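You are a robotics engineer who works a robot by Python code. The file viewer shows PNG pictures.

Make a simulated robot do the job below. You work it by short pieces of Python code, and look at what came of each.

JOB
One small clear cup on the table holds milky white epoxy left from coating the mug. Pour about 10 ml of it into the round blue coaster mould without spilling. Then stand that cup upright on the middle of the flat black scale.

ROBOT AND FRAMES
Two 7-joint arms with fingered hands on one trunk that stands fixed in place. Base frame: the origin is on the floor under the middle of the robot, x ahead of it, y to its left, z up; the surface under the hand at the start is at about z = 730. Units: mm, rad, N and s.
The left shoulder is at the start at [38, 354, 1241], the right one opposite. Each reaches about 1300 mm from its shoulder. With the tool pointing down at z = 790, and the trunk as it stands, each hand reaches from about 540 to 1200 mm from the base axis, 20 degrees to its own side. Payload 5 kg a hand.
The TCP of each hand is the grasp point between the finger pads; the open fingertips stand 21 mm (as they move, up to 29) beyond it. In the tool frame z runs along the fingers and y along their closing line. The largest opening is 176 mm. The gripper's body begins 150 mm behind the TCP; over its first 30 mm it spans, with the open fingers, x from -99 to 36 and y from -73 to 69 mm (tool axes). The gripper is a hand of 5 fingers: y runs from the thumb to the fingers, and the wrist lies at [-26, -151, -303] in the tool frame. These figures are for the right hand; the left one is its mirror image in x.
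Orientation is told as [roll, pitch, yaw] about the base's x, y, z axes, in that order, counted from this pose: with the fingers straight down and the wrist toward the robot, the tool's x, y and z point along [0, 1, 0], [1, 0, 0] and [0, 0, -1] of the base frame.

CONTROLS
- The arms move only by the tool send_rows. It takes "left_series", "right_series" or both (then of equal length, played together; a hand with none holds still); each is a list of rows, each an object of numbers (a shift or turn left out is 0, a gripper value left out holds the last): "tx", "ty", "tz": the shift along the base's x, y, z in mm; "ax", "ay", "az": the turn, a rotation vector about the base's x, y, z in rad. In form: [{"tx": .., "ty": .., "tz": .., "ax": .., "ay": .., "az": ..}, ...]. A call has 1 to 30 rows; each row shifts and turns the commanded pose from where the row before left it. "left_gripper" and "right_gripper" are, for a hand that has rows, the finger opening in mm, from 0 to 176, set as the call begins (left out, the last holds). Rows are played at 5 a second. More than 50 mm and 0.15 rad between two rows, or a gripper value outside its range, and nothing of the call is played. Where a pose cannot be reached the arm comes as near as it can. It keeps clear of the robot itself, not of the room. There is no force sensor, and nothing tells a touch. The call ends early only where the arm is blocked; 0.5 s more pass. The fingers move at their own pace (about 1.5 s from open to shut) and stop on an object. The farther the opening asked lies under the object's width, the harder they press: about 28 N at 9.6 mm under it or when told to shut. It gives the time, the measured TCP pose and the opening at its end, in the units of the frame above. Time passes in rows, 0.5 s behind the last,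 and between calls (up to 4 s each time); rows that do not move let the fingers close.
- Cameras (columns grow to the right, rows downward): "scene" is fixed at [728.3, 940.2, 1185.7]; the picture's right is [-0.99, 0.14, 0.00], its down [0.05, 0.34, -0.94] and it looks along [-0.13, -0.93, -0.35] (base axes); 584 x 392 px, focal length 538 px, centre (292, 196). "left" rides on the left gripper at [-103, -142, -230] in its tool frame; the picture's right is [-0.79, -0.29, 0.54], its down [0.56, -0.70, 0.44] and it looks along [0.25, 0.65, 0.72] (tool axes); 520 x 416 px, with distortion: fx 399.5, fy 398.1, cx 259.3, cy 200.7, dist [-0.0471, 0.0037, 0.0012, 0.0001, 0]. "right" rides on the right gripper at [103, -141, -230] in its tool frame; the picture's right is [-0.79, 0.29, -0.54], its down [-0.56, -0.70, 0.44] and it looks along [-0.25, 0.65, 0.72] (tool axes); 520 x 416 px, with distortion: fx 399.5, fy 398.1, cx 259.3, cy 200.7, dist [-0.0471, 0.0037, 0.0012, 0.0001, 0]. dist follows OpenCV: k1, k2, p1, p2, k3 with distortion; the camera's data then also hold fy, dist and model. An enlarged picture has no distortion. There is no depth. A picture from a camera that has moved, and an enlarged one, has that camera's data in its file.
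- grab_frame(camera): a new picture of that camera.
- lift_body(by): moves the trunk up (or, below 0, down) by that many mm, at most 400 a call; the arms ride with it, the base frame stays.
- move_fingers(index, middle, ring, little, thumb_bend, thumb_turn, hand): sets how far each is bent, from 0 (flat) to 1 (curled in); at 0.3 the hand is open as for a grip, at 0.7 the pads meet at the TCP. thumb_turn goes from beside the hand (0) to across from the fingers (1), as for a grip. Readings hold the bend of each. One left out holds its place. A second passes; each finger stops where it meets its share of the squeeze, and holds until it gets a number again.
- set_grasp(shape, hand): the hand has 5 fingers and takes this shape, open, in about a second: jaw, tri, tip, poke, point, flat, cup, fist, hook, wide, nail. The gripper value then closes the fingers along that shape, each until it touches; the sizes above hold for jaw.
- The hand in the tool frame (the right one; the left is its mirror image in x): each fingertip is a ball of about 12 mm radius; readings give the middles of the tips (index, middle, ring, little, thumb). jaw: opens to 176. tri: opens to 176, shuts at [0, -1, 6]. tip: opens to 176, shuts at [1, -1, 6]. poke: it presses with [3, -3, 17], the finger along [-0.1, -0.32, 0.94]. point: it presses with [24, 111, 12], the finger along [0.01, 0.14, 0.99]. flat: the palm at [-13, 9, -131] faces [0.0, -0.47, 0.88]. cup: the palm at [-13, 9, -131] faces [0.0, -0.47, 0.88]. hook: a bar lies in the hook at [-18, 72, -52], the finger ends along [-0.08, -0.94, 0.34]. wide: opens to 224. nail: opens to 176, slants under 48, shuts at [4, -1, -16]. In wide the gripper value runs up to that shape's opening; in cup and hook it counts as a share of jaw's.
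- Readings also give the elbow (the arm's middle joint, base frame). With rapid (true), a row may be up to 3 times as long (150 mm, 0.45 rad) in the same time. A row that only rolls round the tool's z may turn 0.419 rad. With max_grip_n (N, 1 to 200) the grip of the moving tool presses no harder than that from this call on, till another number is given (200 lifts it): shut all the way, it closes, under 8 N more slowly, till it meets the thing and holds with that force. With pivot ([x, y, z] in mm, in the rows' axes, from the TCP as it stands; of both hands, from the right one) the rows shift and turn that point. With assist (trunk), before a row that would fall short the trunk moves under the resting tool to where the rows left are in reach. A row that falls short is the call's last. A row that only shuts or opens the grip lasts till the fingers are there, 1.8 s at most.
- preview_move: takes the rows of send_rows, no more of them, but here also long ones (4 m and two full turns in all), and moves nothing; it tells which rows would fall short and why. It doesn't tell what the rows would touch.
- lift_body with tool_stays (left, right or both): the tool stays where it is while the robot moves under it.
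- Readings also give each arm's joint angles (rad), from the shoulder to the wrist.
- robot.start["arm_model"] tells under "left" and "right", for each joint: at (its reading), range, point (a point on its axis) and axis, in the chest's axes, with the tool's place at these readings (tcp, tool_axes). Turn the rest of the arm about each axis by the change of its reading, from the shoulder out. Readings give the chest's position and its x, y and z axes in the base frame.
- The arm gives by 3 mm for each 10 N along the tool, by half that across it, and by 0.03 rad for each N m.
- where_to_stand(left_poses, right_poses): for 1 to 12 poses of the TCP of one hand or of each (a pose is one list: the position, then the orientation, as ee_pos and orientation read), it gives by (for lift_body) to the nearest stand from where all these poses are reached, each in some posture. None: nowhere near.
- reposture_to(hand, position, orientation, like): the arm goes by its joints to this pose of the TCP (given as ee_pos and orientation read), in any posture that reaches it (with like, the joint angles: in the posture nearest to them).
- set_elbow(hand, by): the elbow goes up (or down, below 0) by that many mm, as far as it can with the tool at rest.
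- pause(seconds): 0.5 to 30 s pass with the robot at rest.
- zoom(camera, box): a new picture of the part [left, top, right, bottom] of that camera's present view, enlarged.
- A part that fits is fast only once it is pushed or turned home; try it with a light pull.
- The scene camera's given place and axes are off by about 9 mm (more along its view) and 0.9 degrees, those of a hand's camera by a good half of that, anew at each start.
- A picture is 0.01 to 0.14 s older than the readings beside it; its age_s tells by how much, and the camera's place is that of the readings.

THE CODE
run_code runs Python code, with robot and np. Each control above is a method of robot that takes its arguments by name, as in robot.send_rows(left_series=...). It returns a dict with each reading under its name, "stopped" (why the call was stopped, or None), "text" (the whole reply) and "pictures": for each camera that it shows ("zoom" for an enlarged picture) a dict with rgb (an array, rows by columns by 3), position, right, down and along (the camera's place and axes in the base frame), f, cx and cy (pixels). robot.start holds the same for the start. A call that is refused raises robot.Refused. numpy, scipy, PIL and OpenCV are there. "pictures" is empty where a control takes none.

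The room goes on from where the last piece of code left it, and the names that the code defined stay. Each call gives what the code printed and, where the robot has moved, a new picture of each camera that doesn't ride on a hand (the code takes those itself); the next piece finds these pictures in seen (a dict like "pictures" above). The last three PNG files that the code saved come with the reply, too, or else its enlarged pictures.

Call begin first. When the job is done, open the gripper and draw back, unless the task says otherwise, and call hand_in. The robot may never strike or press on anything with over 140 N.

Request:
begin()

```text
The code runs in /workdir/runs/start0.
time_s: 0.0
left_ee_pos: [779.0, 481.8, 1001.8]
left_orientation: [0.002, 0.0, 0.0]
left_finger_gap: 175.5
left_shape: jaw
left_bend: [0.3, 0.3, 0.3, 0.3, 0.3, 0.97]
left_fingertips: [[-10.9, 99.2, 5.7], [18.4, 100.3, 7.0], [48.0, 100.7, -0.1], [74.9, 98.0, -32.2], [-0.3, -101.2, 3.1]]
left_joint angles: [0.801, 0.555, -0.089, 1.96, 0.599, -1.923, 0.29]
left_elbow: [348.6, 612.3, 948.4]
right_ee_pos: [804.3, -146.7, 955.1]
right_orientation: [0.0, 0.001, 0.0]
right_finger_gap: 175.7
right_shape: jaw
right_bend: [0.3, 0.3, 0.3, 0.3, 0.3, 0.97]
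right_fingertips: [[10.7, 100.4, 5.4], [-19.1, 99.8, 7.2], [-48.4, 100.8, 0.3], [-75.1, 97.3, -31.8], [0.5, -101.3, 4.4]]
right_joint angles: [0.911, 0.161, -0.536, 1.881, 0.246, -1.95, 0.604]
right_elbow: [427.3, -413.8, 930.8]
trunk travel left (down, up): [-400.0, 401.0]
chest position: [36.0, -0.5, 1240.2]
chest axes: [[0.9964, -0.0002, -0.0845], [0.0002, 1.0, -0.0001], [0.0845, 0.0001, 0.9964]]
at 0 s; pictures: scene
```

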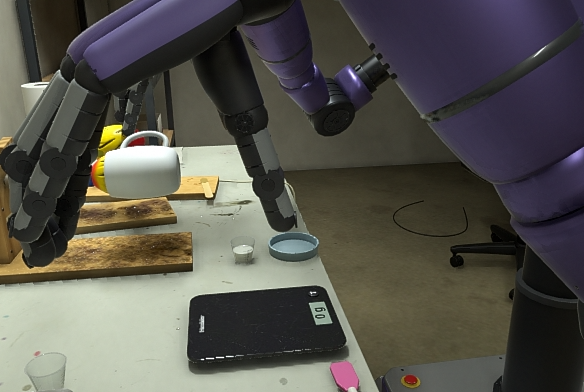

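```python
from PIL import Image
import cv2
def save(p,name,s=1):
    im=Image.fromarray(p['rgb'])
    if s!=1: im=im.resize((int(im.width*s),int(im.height*s)),Image.LANCZOS)
    im.save(name)
P={}
for c in ['left','right','scene']:
    r=robot.grab_frame(camera=c); P[c]=r['pictures'][c]
    print(c,{k:v for k,v in P[c].items() if k!='rgb'})
    save(P[c],c+'.png',2)
print(robot.start['arm_model'])
print(r['text'])
```

```text
left {'position': array([ 638.6,  378.4, 1232.7]), 'right': array([-0.2882, -0.79  , -0.5411]), 'down': array([-0.7029,  0.5583, -0.4407]), 'along': array([ 0.6503,  0.2533, -0.7162]), 'f': 399.5, 'cx': 259.3, 'cy': 200.7, 'fy': 398.1, 'dist': array([-0.0471,  0.0037,  0.0012,  0.0001,  0.    ]), 'model': 'radial', 'age_s': 0.102}
right {'position': array([ 663.7,  -42.7, 1186.1]), 'right': array([ 0.2885, -0.7914,  0.5389]), 'down': array([-0.7035, -0.557 , -0.4414]), 'along': array([ 0.6496, -0.2517, -0.7174]), 'f': 399.5, 'cx': 259.3, 'cy': 200.7, 'fy': 398.1, 'dist': array([-0.0471,  0.0037,  0.0012,  0.0001,  0.    ]), 'model': 'radial', 'age_s': 0.103}
scene {'position': array([ 728.3,  940.2, 1185.7]), 'right': array([-0.9907,  0.1359,  0.    ]), 'down': array([ 0.0472,  0.3439, -0.9378]), 'along': array([-0.1275, -0.9291, -0.3471]), 'f': 538.5, 'cx': 292.0, 'cy': 196.0, 'age_s': 0.112}
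{'left': {'at': [0.8018, 0.55484, -0.08849, 1.95948, 0.59847, -1.9237, 0.28955], 'range': [[-1.15192, 2.96706], [-0.40143, 2.56563], [-2.56563, 2.56563], [0.03491, 2.51327], [-2.86234, 2.86234], [-2.00713, 2.00713], [-3.00197, 3.00197]], 'point': [[2.1, 268.3, -0.6], [2.1, 354.0, -0.6], [94.8, 432.9, -87.7], [337.5, 614.3, -265.7], [431.7, 591.5, -148.6], [565.8, 507.1, 121.7], [603.1, 507.2, 81.3]], 'axis': [[0.0, -1.0, -0.0001], [0.6849, -0.0001, 0.7286], [-0.6193, -0.5269, 0.5821], [0.3218, -0.8466, -0.424], [-0.4281, 0.2693, -0.8627], [-0.2098, -0.9581, -0.1949], [-0.677, -0.0015, 0.736]], 'slides': [False, False, False, False, False, False, False], 'tcp': [745.4, 481.4, -164.8], 'tool_axes': [[-0.0004, 1.0, 0.0017], [0.9952, 0.0002, 0.0977], [0.0977, 0.0017, -0.9952]]}, 'right': {'at': [0.91071, 0.16005, -0.53512, 1.88234, 0.24644, -1.94866, 0.60458], 'range': [[-1.15192, 2.96706], [-0.40143, 2.56563], [-2.56563, 2.56563], [0.03491, 2.51327], [-2.86234, 2.86234], [-2.00713, 2.00713], [-3.00197, 3.00197]], 'point': [[2.1, -268.5, -0.6], [2.1, -354.3, -0.6], [120.2, -378.1, -89.6], [417.1, -415.3, -273.7], [497.4, -337.3, -170.9], [595.4, -171.9, 76.5], [632.6, -171.9, 36.0]], 'axis': [[0.0, -1.0, -0.0001], [-0.6017, 0.0001, -0.7987], [0.7885, -0.1593, -0.594], [0.1974, -0.8492, 0.4897], [0.3128, 0.528, 0.7895], [0.418, -0.8229, 0.3847], [0.6773, 0.0001, -0.7357]], 'slides': [False, False, False, False, False, False, False], 'tcp': [775.1, -145.6, -209.9], 'tool_axes': [[0.0002, 1.0, 0.0002], [0.9952, -0.0002, 0.0982], [0.0982, 0.0002, -0.9952]]}}
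taken
at 0 s; pictures: left.png, right.png, scene.png
```

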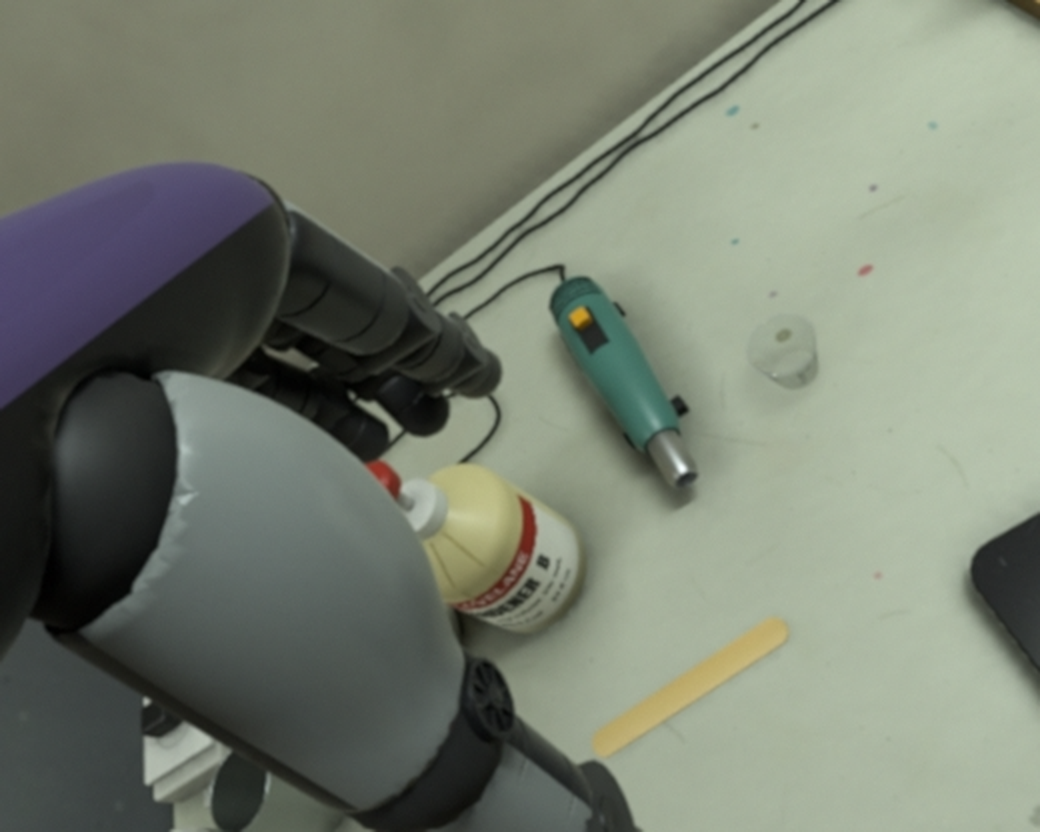

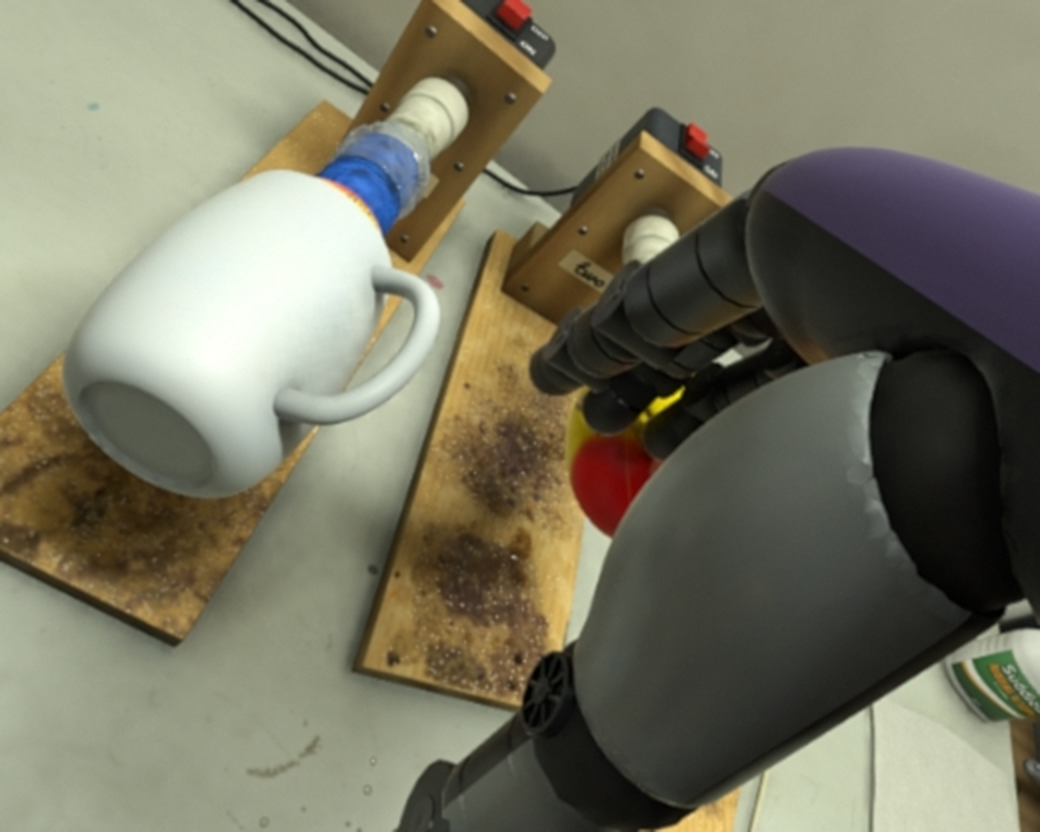

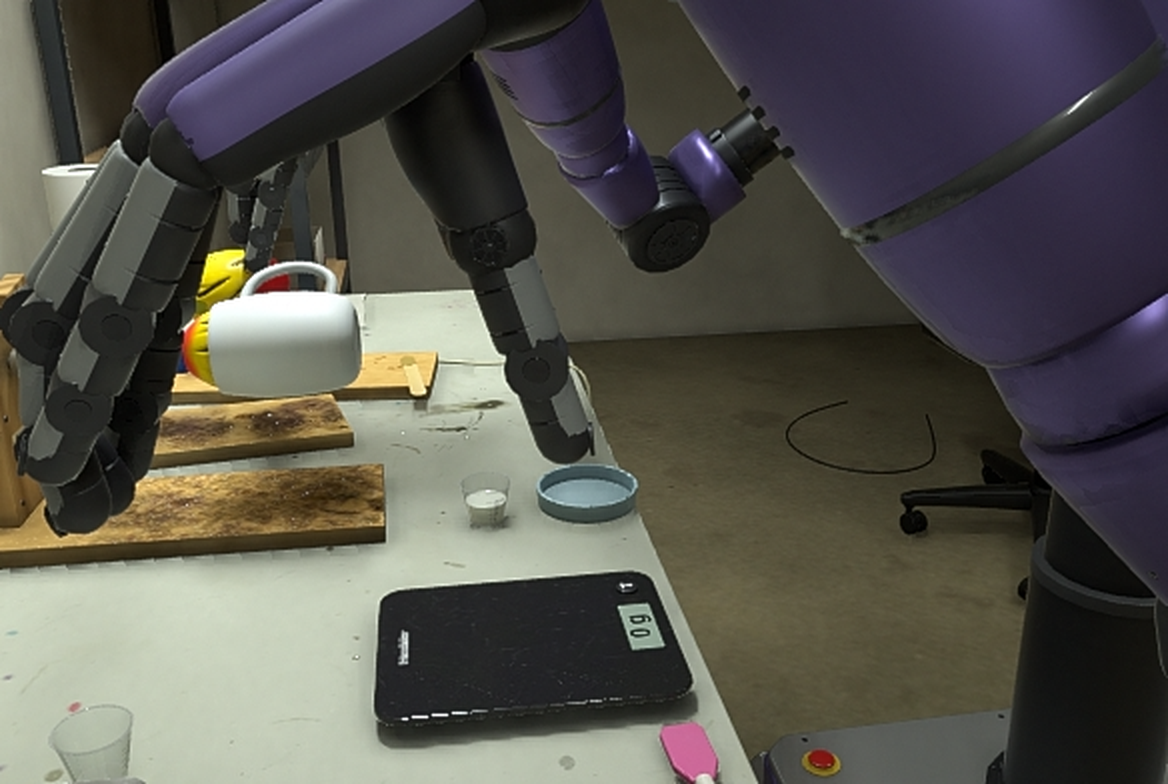

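```python
def ray(p,u,v):
    if 'dist' in p and p.get('dist') is not None:
        K=np.array([[p['f'],0,p['cx']],[0,p['fy'],p['cy']],[0,0,1]])
        x,y=cv2.undistortPoints(np.array([[[u,v]]],float),K,np.array(p['dist']))[0,0]
    else:
        x=(u-p['cx'])/p['f']; y=(v-p['cy'])/p.get('fy',p['f'])
    d=np.array(p['along'])+x*np.array(p['right'])+y*np.array(p['down'])
    return np.array(p['position']),d/np.linalg.norm(d)
def onz(p,u,v,z=730):
    o,d=ray(p,u,v); return o+d*(z-o[2])/d[2]
def proj(p,X):
    X=np.atleast_2d(X)-np.array(p['position'])
    c=np.stack([X@p['right'],X@p['down'],X@p['along']],1)
    x=c[:,0]/c[:,2]; y=c[:,1]/c[:,2]
    if p.get('dist') is not None:
        k1,k2,p1,p2,k3=p['dist']; r2=x*x+y*y; k=1+k1*r2+k2*r2*r2
        x,y=x*k+2*p1*x*y+p2*(r2+2*x*x), y*k+p1*(r2+2*y*y)+2*p2*x*y
    return np.stack([p['cx']+p['f']*x,p['cy']+p.get('fy',p['f'])*y],1)
np.set_printoptions(precision=3,suppress=True)
s=P['scene']
for n,(u,v) in dict(cup=(243,260),mould=(294,250),sc1=(188,360),sc2=(348,347),sc3=(325,286),sc4=(189,296),board=(192,270),board2=(192,241),cup2=(52,392)).items(): print(n,onz(s,u,v))
r=robot.zoom(camera='scene',box=[220,210,330,284]); Z1=r['pictures']['zoom']; save(Z1,'z1.png',1)
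print({k:v for k,v in Z1.items() if k!='rgb'},Z1['rgb'].shape)
r=robot.zoom(camera='scene',box=[170,260,370,392]); Z2=r['pictures']['zoom']; save(Z2,'z2.png',1)
r=robot.zoom(camera='scene',box=[213,228,273,270]); Z3=r['pictures']['zoom']; save(Z3,'z3.png',1)
```

```text
cup [696.755  45.216 730.   ]
mould [597.681  16.583 730.   ]
sc1 [784.628 327.556 730.   ]
sc2 [565.991 328.781 730.   ]
sc3 [565.205 159.382 730.   ]
sc4 [790.16  161.046 730.   ]
board [788.579  71.753 730.   ]
board2 [793.011 -51.169 730.   ]
cup2 [947.545 367.958 730.   ]
{'position': array([ 728.3,  940.2, 1185.7]), 'right': array([-0.991,  0.136,  0.   ]), 'down': array([ 0.047,  0.344, -0.938]), 'along': array([-0.128, -0.929, -0.347]), 'f': 2852.6, 'cx': 382.1, 'cy': -74.2, 'age_s': 0.112} (392, 584, 3)
at 0 s; pictures: z1.png, z2.png, z3.png
```

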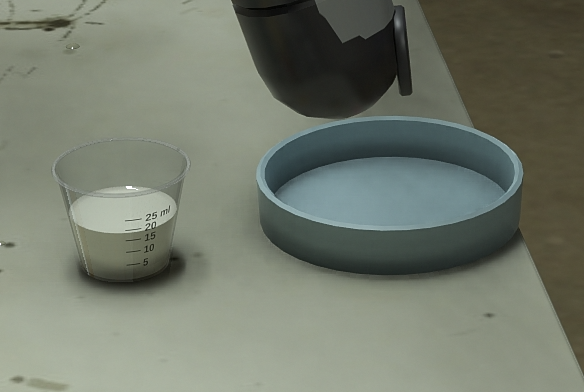

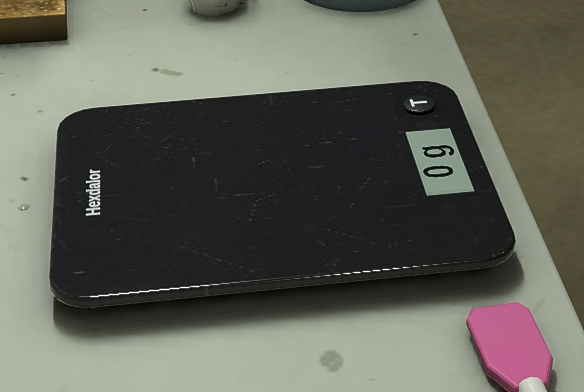

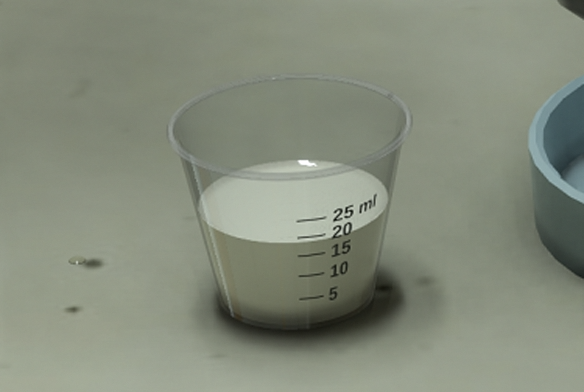

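```python
from scipy.spatial.transform import Rotation as Rot
R0=np.array([[0,1,0],[1,0,0],[0,0,-1.]]).T
def o2R(o): return Rot.from_euler('xyz',o).as_matrix()@R0
def R2o(R): return Rot.from_matrix(R@R0.T).as_euler('xyz')
ST=dict(robot.start)
print([k for k in ST.keys()])
def upd(r):
    for k,v in r.items():
        if k not in('pictures','text'): ST[k]=v
    if r.get('stopped'): print('STOPPED',r['stopped'])
    return r
def pose(h): return np.array(ST[h+'_ee_pos'],float),o2R(ST[h+'_orientation'])
def rows_to(p0,Ra,p1,Rb,step=30,astep=0.1,n=None):
    d=np.array(p1,float)-p0; w=Rot.from_matrix(Rb@Ra.T).as_rotvec()
    if n is None: n=max(1,int(np.ceil(max(np.linalg.norm(d)/step,np.linalg.norm(w)/astep))))
    return [dict(tx=d[0]/n,ty=d[1]/n,tz=d[2]/n,ax=w[0]/n,ay=w[1]/n,az=w[2]/n) for _ in range(n)]
def show(h):
    print(h,'pos',ST[h+'_ee_pos'],'ori',ST[h+'_orientation'],'gap',ST[h+'_finger_gap'],'q',ST[h+'_joint angles'],'elbow',ST[h+'_elbow'])
def goto(h,p,R=None,step=30,astep=0.1,**kw):
    p0,Ra=pose(h)
    if R is None: R=Ra
    rows=rows_to(p0,Ra,p,R,step,astep)
    for i in range(0,len(rows),30):
        r=upd(robot.send_rows(**{h+'_series':rows[i:i+30]},**kw))
        if r.get('stopped'): print(r['text']); break
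    show(h); return r
def prev(h,poses):
    p0,Ra=pose(h); rows=[]
    for p,R in poses:
        rows+=rows_to(p0,Ra,p,R,n=1); p0,Ra=np.array(p,float),R
    r=robot.preview_move(**{h+'_series':rows}); print(r['text']); return r
def grab(c,name=None,s=2):
    p=robot.grab_frame(camera=c)['pictures'][c]
    if name: save(p,name,s)
    return p
def zoom(c,box,name=None,s=1):
    p=robot.zoom(camera=c,box=[float(b) for b in box])['pictures']['zoom']
    if name: save(p,name,s)
    return p
prev('right',[([620,-90,960],o2R([0,0,0]))])
r=goto('right',[620,-90,960],o2R([0,0,0]))
print(r['text'])
A1=grab('right','r.png')
```

```text
['stopped', 'text', 'time_s', 'left_ee_pos', 'left_orientation', 'left_finger_gap', 'left_shape', 'left_bend', 'left_fingertips', 'left_joint angles', 'left_elbow', 'right_ee_pos', 'right_orientation', 'right_finger_gap', 'right_shape', 'right_bend', 'right_fingertips', 'right_joint angles', 'right_elbow', 'trunk travel left (down, up)', 'chest position', 'chest axes', 'pictures', 'arm_model']
every row is in reach
right fingertips at the last pose, as now bent (base frame): [[719.0, -78.0, 955.0], [719.0, -108.0, 954.0], [720.0, -137.0, 961.0], [716.0, -164.0, 993.0], [518.0, -89.0, 957.0]]
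right pos [618.0, -88.9, 961.5] ori [0.0, 0.001, 0.0] gap 176.0 q [1.199, 0.408, -1.059, 2.258, 0.689, -2.04, 1.351] elbow [469.5, -523.2, 1055.7]
time_s: 2.7
left_ee_pos: [778.7, 481.8, 1001.9]
left_orientation: [0.002, 0.0, 0.0]
left_finger_gap: 175.6
left_shape: jaw
left_bend: [0.3, 0.3, 0.3, 0.3, 0.3, 0.97]
left_fingertips: [[-10.9, 99.2, 5.7], [18.4, 100.3, 7.0], [48.0, 100.7, -0.1], [74.9, 98.0, -32.2], [-0.3, -101.2, 3.1]]
left_joint angles: [0.801, 0.555, -0.089, 1.958, 0.599, -1.923, 0.29]
left_elbow: [350.7, 616.2, 947.5]
right_ee_pos: [618.0, -88.9, 961.5]
right_orientation: [0.0, 0.001, 0.0]
right_finger_gap: 176.0
right_shape: jaw
right_bend: [0.3, 0.3, 0.3, 0.3, 0.3, 0.97]
right_fingertips: [[10.7, 100.4, 5.4], [-19.1, 99.8, 7.2], [-48.4, 100.8, 0.3], [-75.1, 97.3, -31.8], [0.5, -101.3, 4.4]]
right_joint angles: [1.199, 0.408, -1.059, 2.258, 0.689, -2.04, 1.351]
right_elbow: [469.5, -523.2, 1055.7]
right joints allow a turn about the tool's z of: [2.094, -4.363]
trunk travel left (down, up): [-400.0, 401.0]
chest position: [35.7, -0.6, 1240.5]
chest axes: [[0.9965, -0.0002, -0.0841], [0.0002, 1.0, -0.0001], [0.0841, 0.0, 0.9965]]
at 3 s; pictures: scene, r.png
```

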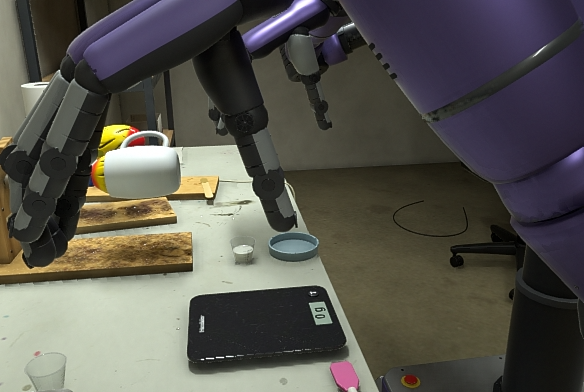

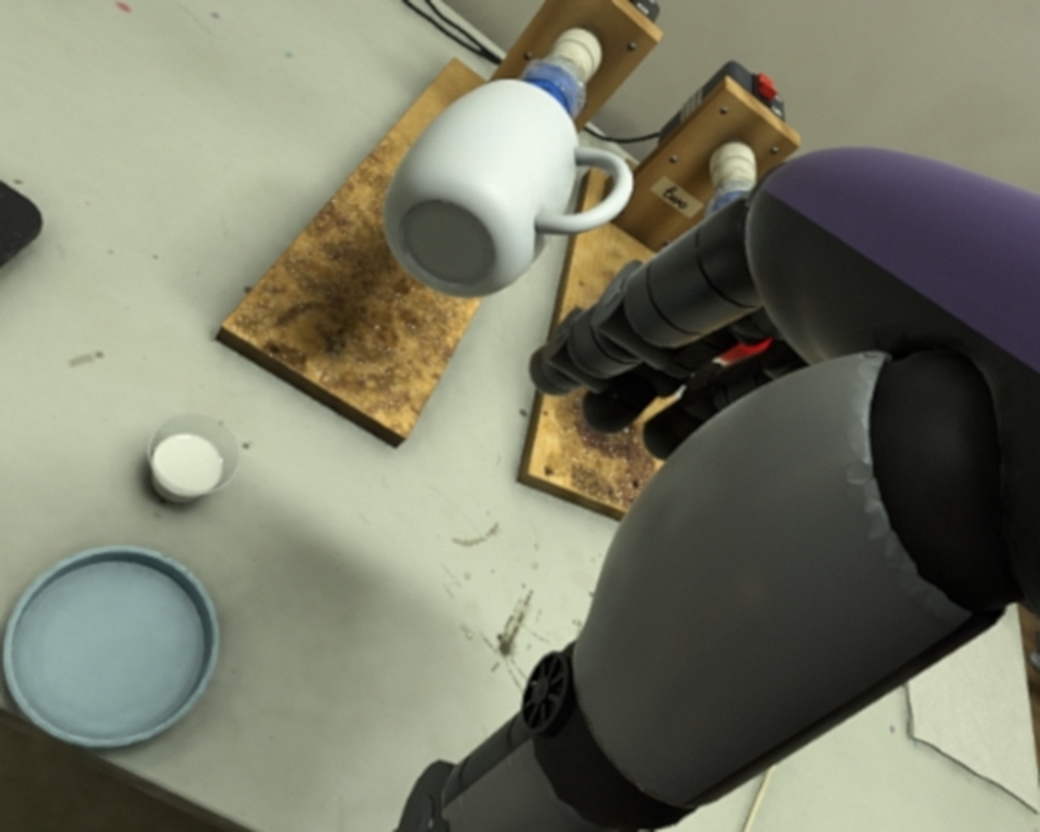

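```python
A1c=zoom('right',[55,195,135,259],'a1c.png',2)
A1m=zoom('right',[0,262,140,374],'a1m.png',2)
print({k:v for k,v in A1c.items() if k!='rgb'})
for n,(u,v) in dict(cup=(92,235),mould=(56,323),b1=(109,170),b2=(198.5,223),b3=(259,241)).items(): print(n,onz(A1,u,v))
for sh in ['tri','tip']:
    r=upd(robot.set_grasp(shape=sh,hand='right')); print(sh,r['right_bend'],r['right_fingertips'],r['right_finger_gap'])
    for g in [90,70,50,40]:
        r=upd(robot.send_rows(right_series=[dict(tx=0)],right_gripper=g)); print(sh,g,r['right_bend'],r['right_fingertips'],r['right_finger_gap'])
    if sh=='tri': T1=grab('right','tri.png',2)
```

```text
{'position': array([ 478.2,   13.5, 1190.5]), 'right': array([ 0.285, -0.792,  0.54 ]), 'down': array([-0.704, -0.555, -0.443]), 'along': array([ 0.65 , -0.254, -0.716]), 'f': 2529.9, 'cx': 1310.6, 'cy': 40.2, 'age_s': 0.124}
cup [697.959  28.69  730.   ]
mould [593.312   6.406 730.   ]
b1 [788.469  59.943 730.   ]
b2 [795.645 -78.503 730.   ]
b3 [ 828.341 -173.802  730.   ]
tri [0.31, 0.3, 0.93, 0.93, 0.31, 0.97] [[14.8, 98.3, 6.3], [-15.3, 100.0, 6.7], [-43.6, -13.3, -89.4], [-64.1, -14.3, -99.7], [0.5, -101.3, 4.4]] 173.9
tri 90 [0.5, 0.5, 0.95, 0.96, 0.5, 1.0] [[14.5, 57.2, 7.8], [-15.0, 56.9, 7.2], [-42.6, -12.1, -97.4], [-64.1, -14.0, -108.4], [-0.1, -58.4, 4.7]] 89.2
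tri 70 [0.54, 0.54, 0.95, 0.96, 0.54, 1.0] [[15.1, 47.0, 7.1], [-15.0, 47.5, 7.1], [-44.5, -13.4, -97.5], [-62.8, -14.4, -107.2], [0.0, -48.9, 5.3]] 69.9
tri 50 [0.59, 0.59, 0.95, 0.96, 0.59, 1.0] [[15.0, 37.2, 6.8], [-15.1, 36.9, 7.4], [-44.3, -11.4, -97.6], [-63.8, -14.3, -107.2], [0.4, -39.2, 4.4]] 50.0
tri 40 [0.61, 0.61, 0.95, 0.96, 0.61, 1.0] [[15.2, 32.4, 6.8], [-15.1, 31.7, 6.7], [-44.2, -13.4, -96.5], [-64.6, -15.5, -109.1], [0.1, -31.7, 5.1]] 39.1
tip [0.31, 0.91, 0.95, 0.96, 0.32, 0.98] [[0.9, 98.2, 6.6], [-15.9, -6.0, -77.4], [-44.7, -11.3, -97.2], [-64.2, -13.6, -108.0], [-0.7, -100.6, 3.1]] 164.0
tip 90 [0.49, 0.93, 0.95, 0.96, 0.5, 1.0] [[0.0, 56.9, 7.4], [-15.0, -5.6, -82.1], [-43.8, -11.7, -96.3], [-63.3, -15.2, -107.7], [-0.1, -59.0, 5.1]] 89.0
tip 70 [0.53, 0.93, 0.95, 0.96, 0.55, 1.0] [[1.1, 47.0, 6.8], [-14.8, -6.9, -82.5], [-43.1, -12.0, -97.3], [-63.1, -15.5, -107.8], [-0.4, -48.6, 4.7]] 66.8
tip 50 [0.58, 0.93, 0.95, 0.96, 0.59, 1.0] [[1.6, 38.0, 7.8], [-14.8, -6.9, -82.5], [-43.1, -12.0, -97.3], [-63.5, -15.0, -107.8], [-0.1, -38.0, 5.1]] 48.0
tip 40 [0.6, 0.93, 0.95, 0.96, 0.62, 1.0] [[0.7, 31.4, 7.2], [-14.7, -7.1, -82.8], [-43.1, -12.0, -97.3], [-64.1, -14.2, -108.4], [0.0, -33.7, 6.1]] 38.5
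at 17 s; pictures: scene, a1c.png, a1m.png, tri.png
```

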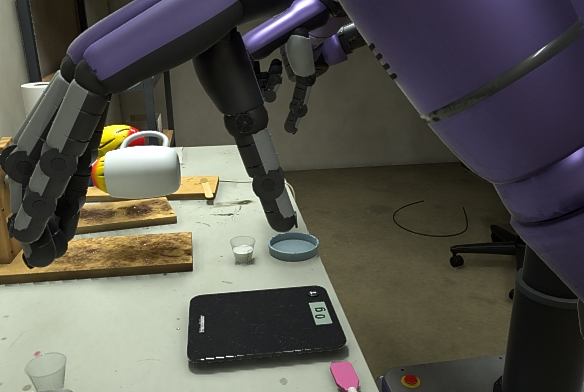

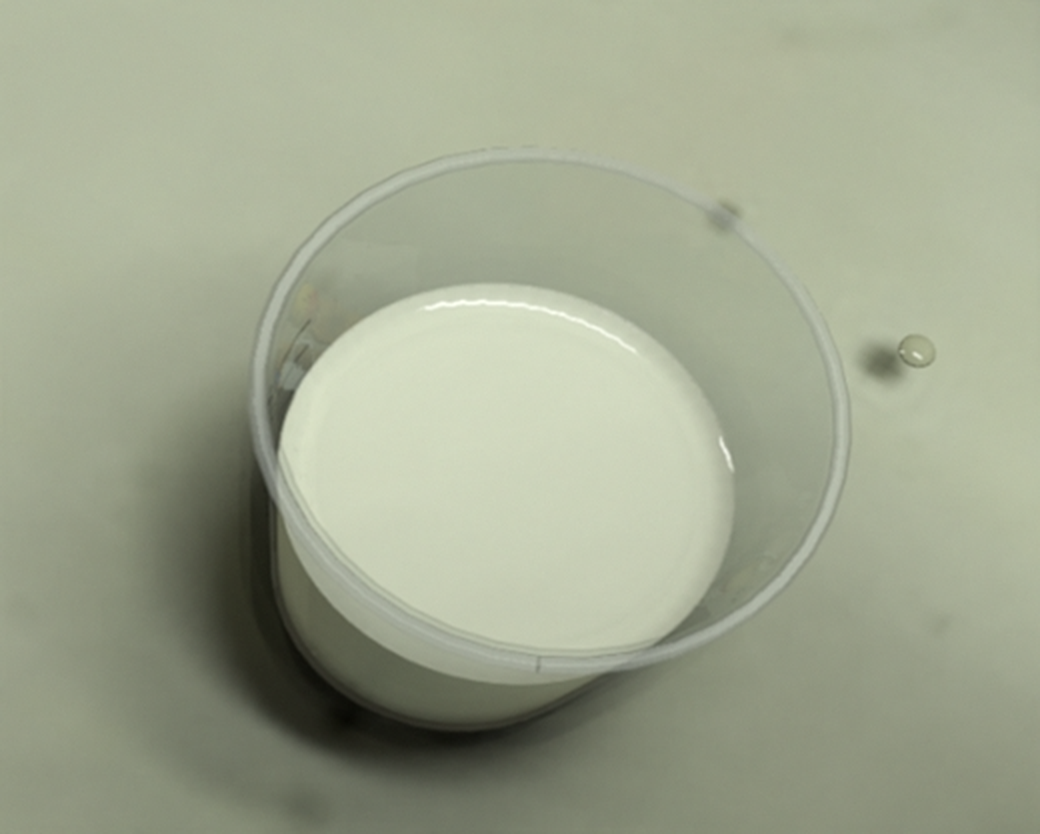

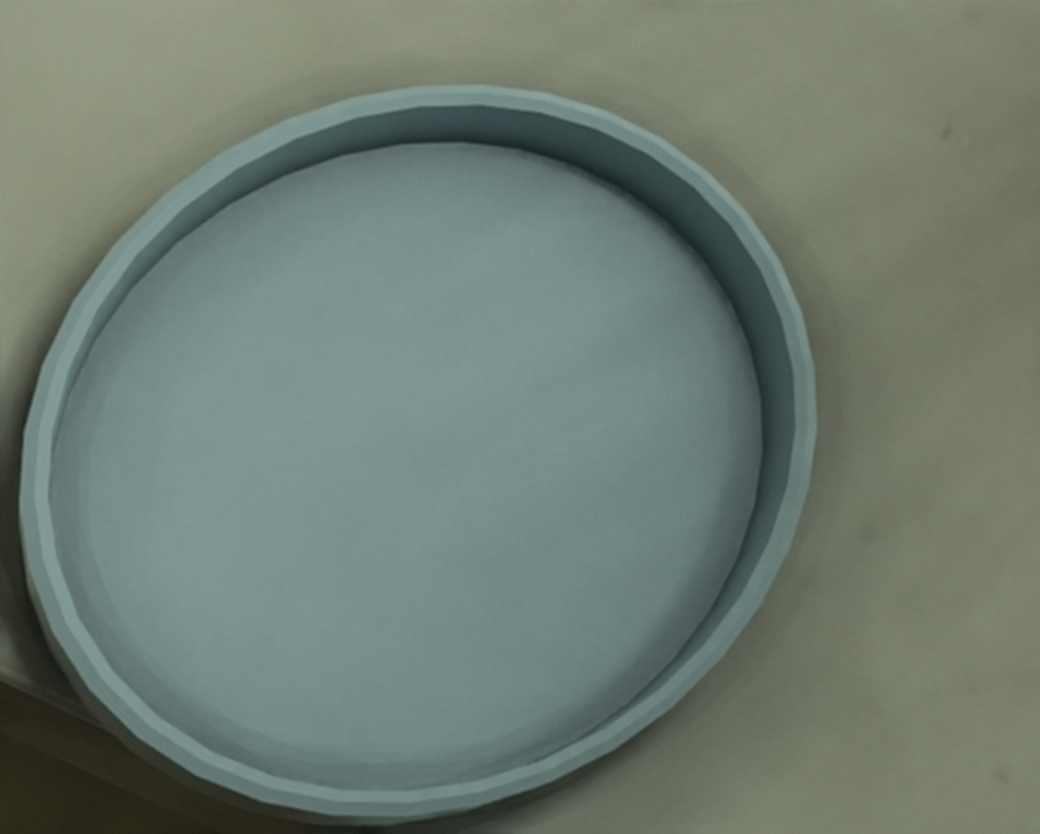

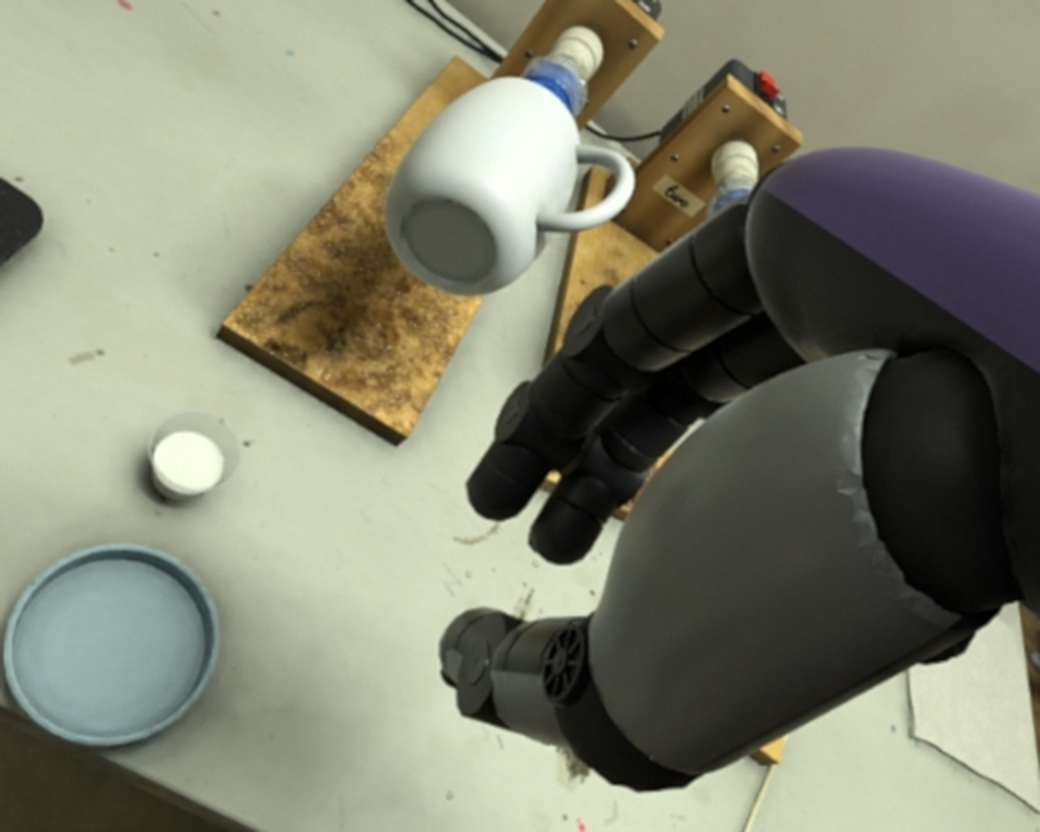

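```python
r=upd(robot.set_grasp(shape='tri',hand='right'))
r=upd(robot.send_rows(right_series=[dict(tx=0)],right_gripper=70))
r=upd(robot.lift_body(by=200)); print(r['text'])
A2=grab('right','r.png')
def Rlean(yaw,lean,h='right'):
    # lean>0: hand leans toward the index side
    s=-1 if h=='right' else 1
    return o2R([s*np.radians(lean),0,np.radians(yaw)])
for yaw in [-30,0,30,60,90]:
    print('== yaw',yaw)
    prev('right',[([698,29,900],Rlean(-15,0)),([698,29,765],Rlean(-15,0)),([620,10,830],Rlean(yaw,0)),([600,7,800],Rlean(yaw,40)),([600,7,790],Rlean(yaw,60)),([600,7,790],Rlean(yaw,80))])
```

```text
time_s: 23.0
left_ee_pos: [780.0, 480.1, 1202.1]
left_orientation: [0.003, -0.003, -0.001]
left_finger_gap: 175.6
left_shape: jaw
left_bend: [0.3, 0.3, 0.3, 0.3, 0.3, 0.97]
left_fingertips: [[-10.9, 99.2, 5.7], [18.4, 100.3, 7.0], [48.0, 100.7, -0.1], [74.9, 98.0, -32.2], [-0.3, -101.2, 3.1]]
left_joint angles: [0.763, 0.609, -0.154, 1.932, 0.644, -1.866, 0.335]
left_elbow: [333.3, 634.9, 1163.6]
right_ee_pos: [619.2, -88.7, 1160.4]
right_orientation: [-0.001, -0.005, 0.001]
right_finger_gap: 69.5
right_shape: tri
right_bend: [0.54, 0.54, 0.95, 0.96, 0.54, 1.0]
right_fingertips: [[14.9, 46.5, 7.1], [-14.8, 46.6, 6.8], [-43.1, -12.0, -97.3], [-62.4, -13.9, -107.5], [-0.5, -48.7, 5.5]]
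right_joint angles: [1.101, 0.393, -1.021, 2.236, 0.644, -2.046, 1.292]
right_elbow: [450.0, -515.7, 1239.3]
trunk travel left (down, up): [-600.0, 201.0]
chest position: [24.3, 0.3, 1441.3]
chest axes: [[0.9997, 0.0, -0.024], [0.0, 1.0, -0.0001], [0.024, 0.0001, 0.9997]]
== yaw -30
right hand would fall short: row 5, 6 (row 5: joint 2, 6 at its end (1 is at the shoulder); short by 7.0 mm and 0.244 rad; no clear posture reaches the last pose from here; with assist the robot looks for a place from which the rows are in reach)
right fingertips at the last pose, as now bent (base frame): [[638.0, -21.0, 775.0], [635.0, -25.0, 804.0], [633.0, 89.0, 850.0], [635.0, 96.0, 872.0], [554.0, 26.0, 790.0]]
== yaw 0
right hand would fall short: row 6 (row 6: the arm would meet the robot's body; short by 0.0 mm and 0.349 rad; no clear posture reaches the last pose from here; it does with the tool turned by [0.192, -0.035, 0.175] rad about the base axes; with assist the robot looks for a place from which the rows are in reach)
right fingertips at the last pose, as now bent (base frame): [[647.0, 2.0, 775.0], [646.0, -3.0, 804.0], [588.0, 95.0, 850.0], [586.0, 102.0, 872.0], [551.0, 1.0, 790.0]]
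== yaw 30
every row is in reach
right fingertips at the last pose, as now bent (base frame): [[642.0, 26.0, 775.0], [645.0, 22.0, 804.0], [545.0, 77.0, 850.0], [540.0, 82.0, 872.0], [560.0, -23.0, 790.0]]
== yaw 60
every row is in reach
right fingertips at the last pose, as now bent (base frame): [[627.0, 45.0, 775.0], [631.0, 43.0, 804.0], [517.0, 41.0, 850.0], [510.0, 43.0, 872.0], [580.0, -39.0, 790.0]]
== yaw 90
every row is in reach
right fingertips at the last pose, as now bent (base frame): [[604.0, 54.0, 775.0], [609.0, 54.0, 804.0], [511.0, -5.0, 850.0], [504.0, -7.0, 872.0], [605.0, -42.0, 790.0]]
at 23 s; pictures: scene, r.png
```

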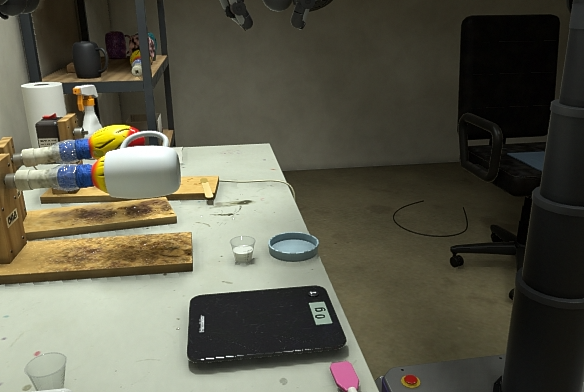

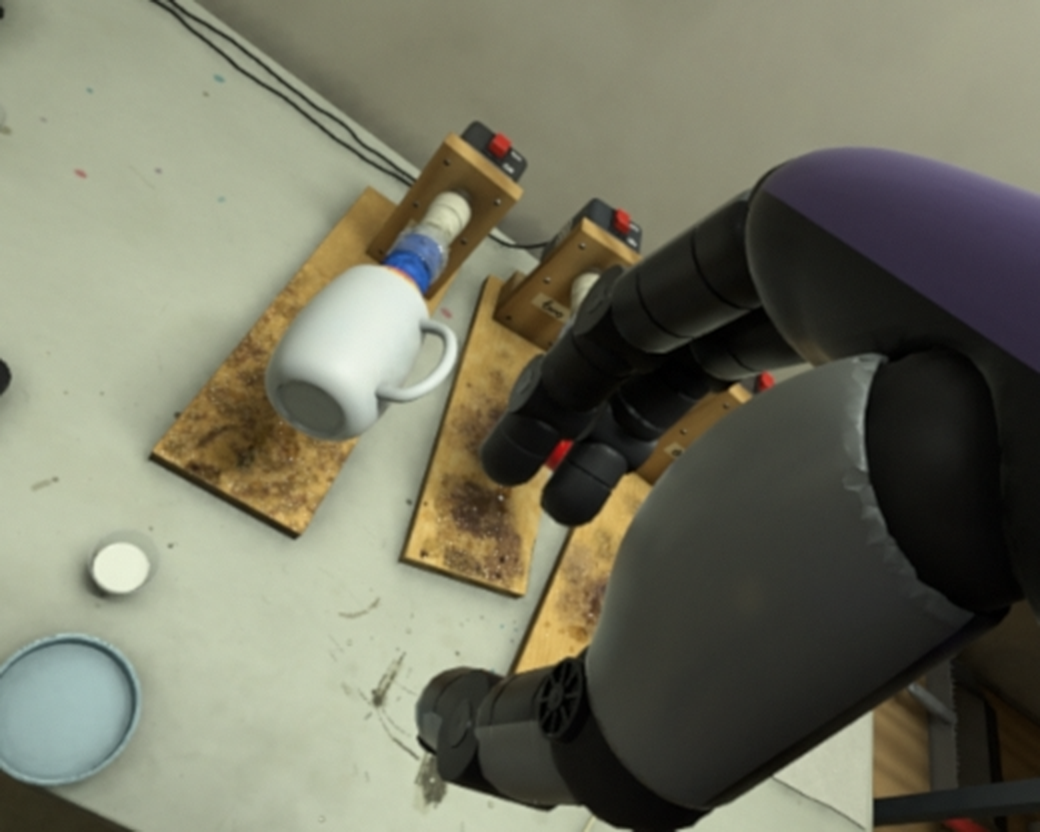

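```python
def tri(obs):
    A=np.zeros((3,3)); b=np.zeros(3); rs=[]
    for p,u,v in obs:
        o,d=ray(p,u,v); M=np.eye(3)-np.outer(d,d); A+=M; b+=M@o; rs.append((o,M))
    X=np.linalg.solve(A,b); return X,[round(float(np.linalg.norm(M@(X-o))),1) for o,M in rs]
print('mug base',tri([(A1,224,122.5),(P['right'],72,217),(A2,155,202)]), tri([(A1,224,122.5),(P['right'],72,217),(s,180,172)]))
print('board corner bottom',tri([(A1,198.5,223.5),(P['right'],88,323),(A2,148,269.5)]))
A2c=zoom('right',[20,250,100,314])
r=goto('right',[660,-20,900],Rlean(0,0))
A3=grab('right','r.png')
uv=proj(A3,[698,29,750])[0]; print(uv)
A3c=zoom('right',[uv[0]-50,uv[1]-40,uv[0]+50,uv[1]+40],'a3c.png',2)
S3=zoom('scene',[170,60,380,280],'s3.png',2)
```

```text
mug base (array([801.282, -15.724, 906.157]), [2.6, 1.6, 2.3]) (array([807.279, -15.275, 891.14 ]), [6.9, 2.5, 6.5])
board corner bottom (array([789.672, -76.741, 739.105]), [0.9, 0.8, 1.3])
right pos [661.1, -19.1, 901.9] ori [-0.006, 0.005, 0.001] gap 69.5 q [0.986, 0.368, -1.417, 1.929, 0.374, -1.613, 1.429] elbow [422.6, -501.1, 1176.7]
[148.814 271.72 ]
at 25 s; pictures: scene, r.png, a3c.png, s3.png
```

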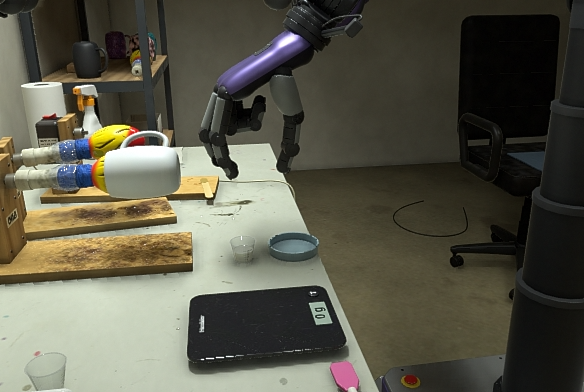

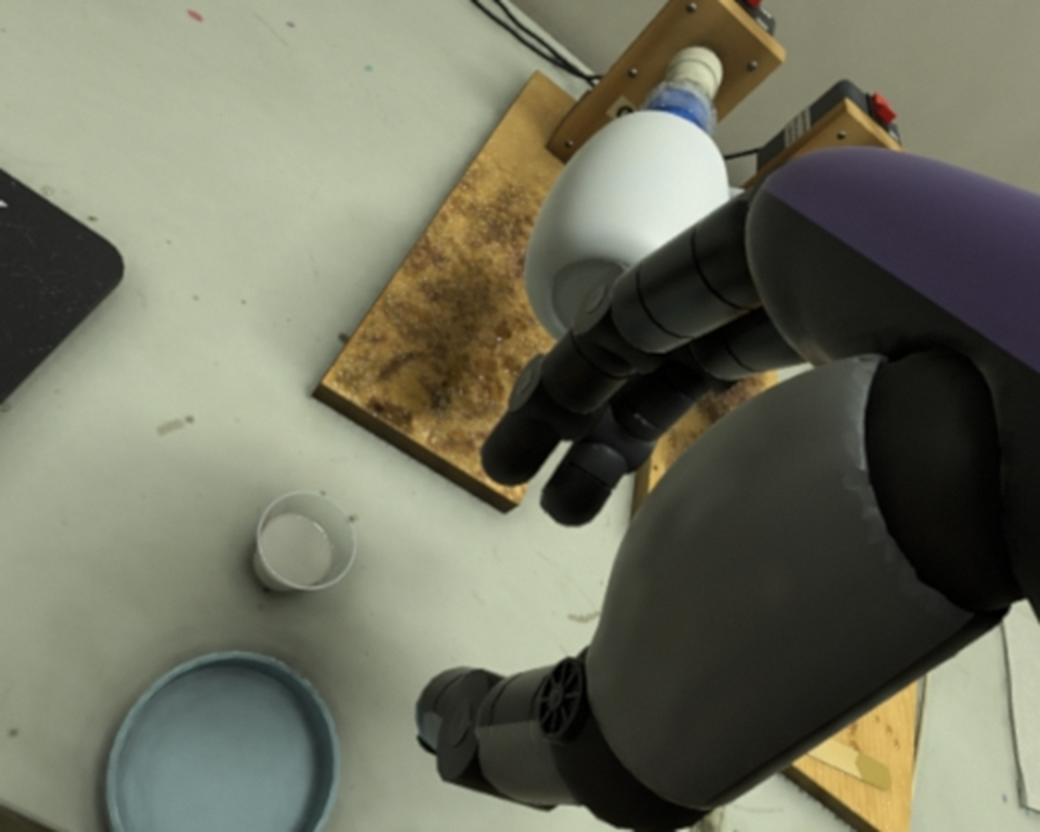

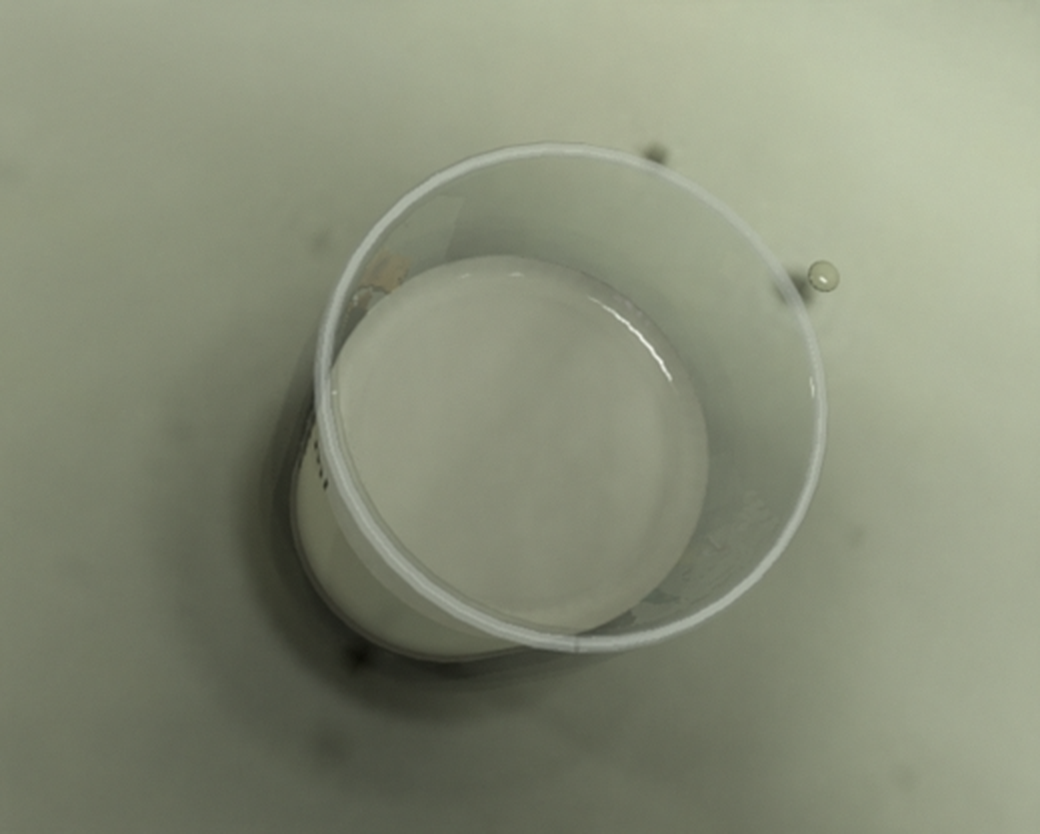

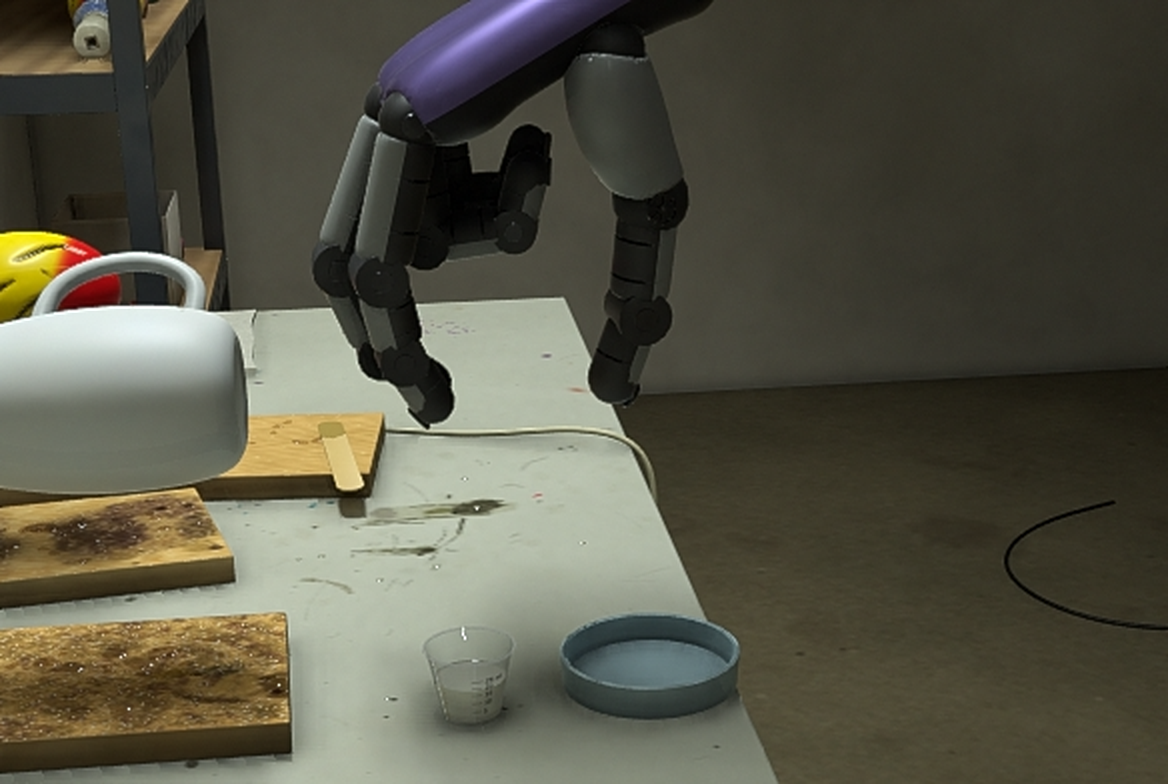

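```python
def tips(h='right'):
    p,R=pose(h); return p+np.array(ST[h+'_fingertips'])@R.T
def overlay(p,name,pts=None,balls=None,curves=None,s=2):
    im=cv2.resize(p['rgb'],None,fx=s,fy=s,interpolation=cv2.INTER_CUBIC).copy()
    im=(255*(im/255.)**0.7).astype(np.uint8)
    f=lambda uv:tuple(int(round(x)) for x in ((np.array(uv)+0.5)*s-0.5))
    if balls is not None:
        for b in balls:
            uv=proj(p,b)[0]; d=(b-p['position'])@p['along']
            cv2.circle(im,f(uv),int(12*p['f']/d*s),(255,0,0),1,cv2.LINE_AA); cv2.circle(im,f(uv),2,(255,0,0),-1)
    if pts is not None:
        for uv in proj(p,np.array(pts)): cv2.circle(im,f(uv),3,(0,255,255),-1)
    if curves is not None:
        for c in curves:
            for uv in proj(p,c): 
                if np.all(np.abs(uv)<5000): cv2.circle(im,f(uv),1,(255,0,0),-1)
    Image.fromarray(im).save(name)
T3=tips(); print(T3)
overlay(A3,'o1.png',balls=T3[[0,1,4]])
S3b=zoom('scene',[190,110,320,197]); overlay(S3b,'o2.png',balls=T3[[0,1,4]])
S3c=zoom('scene',[213,228,273,270],'o3.png',2)
```

```text
[[ 707.549   -4.196  894.478]
 [ 707.681  -33.894  894.956]
 [ 649.63   -61.627  999.516]
 [ 647.801  -80.867 1009.841]
 [ 611.774  -18.881  896.845]]
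at 25 s; pictures: o1.png, o2.png, o3.png
```

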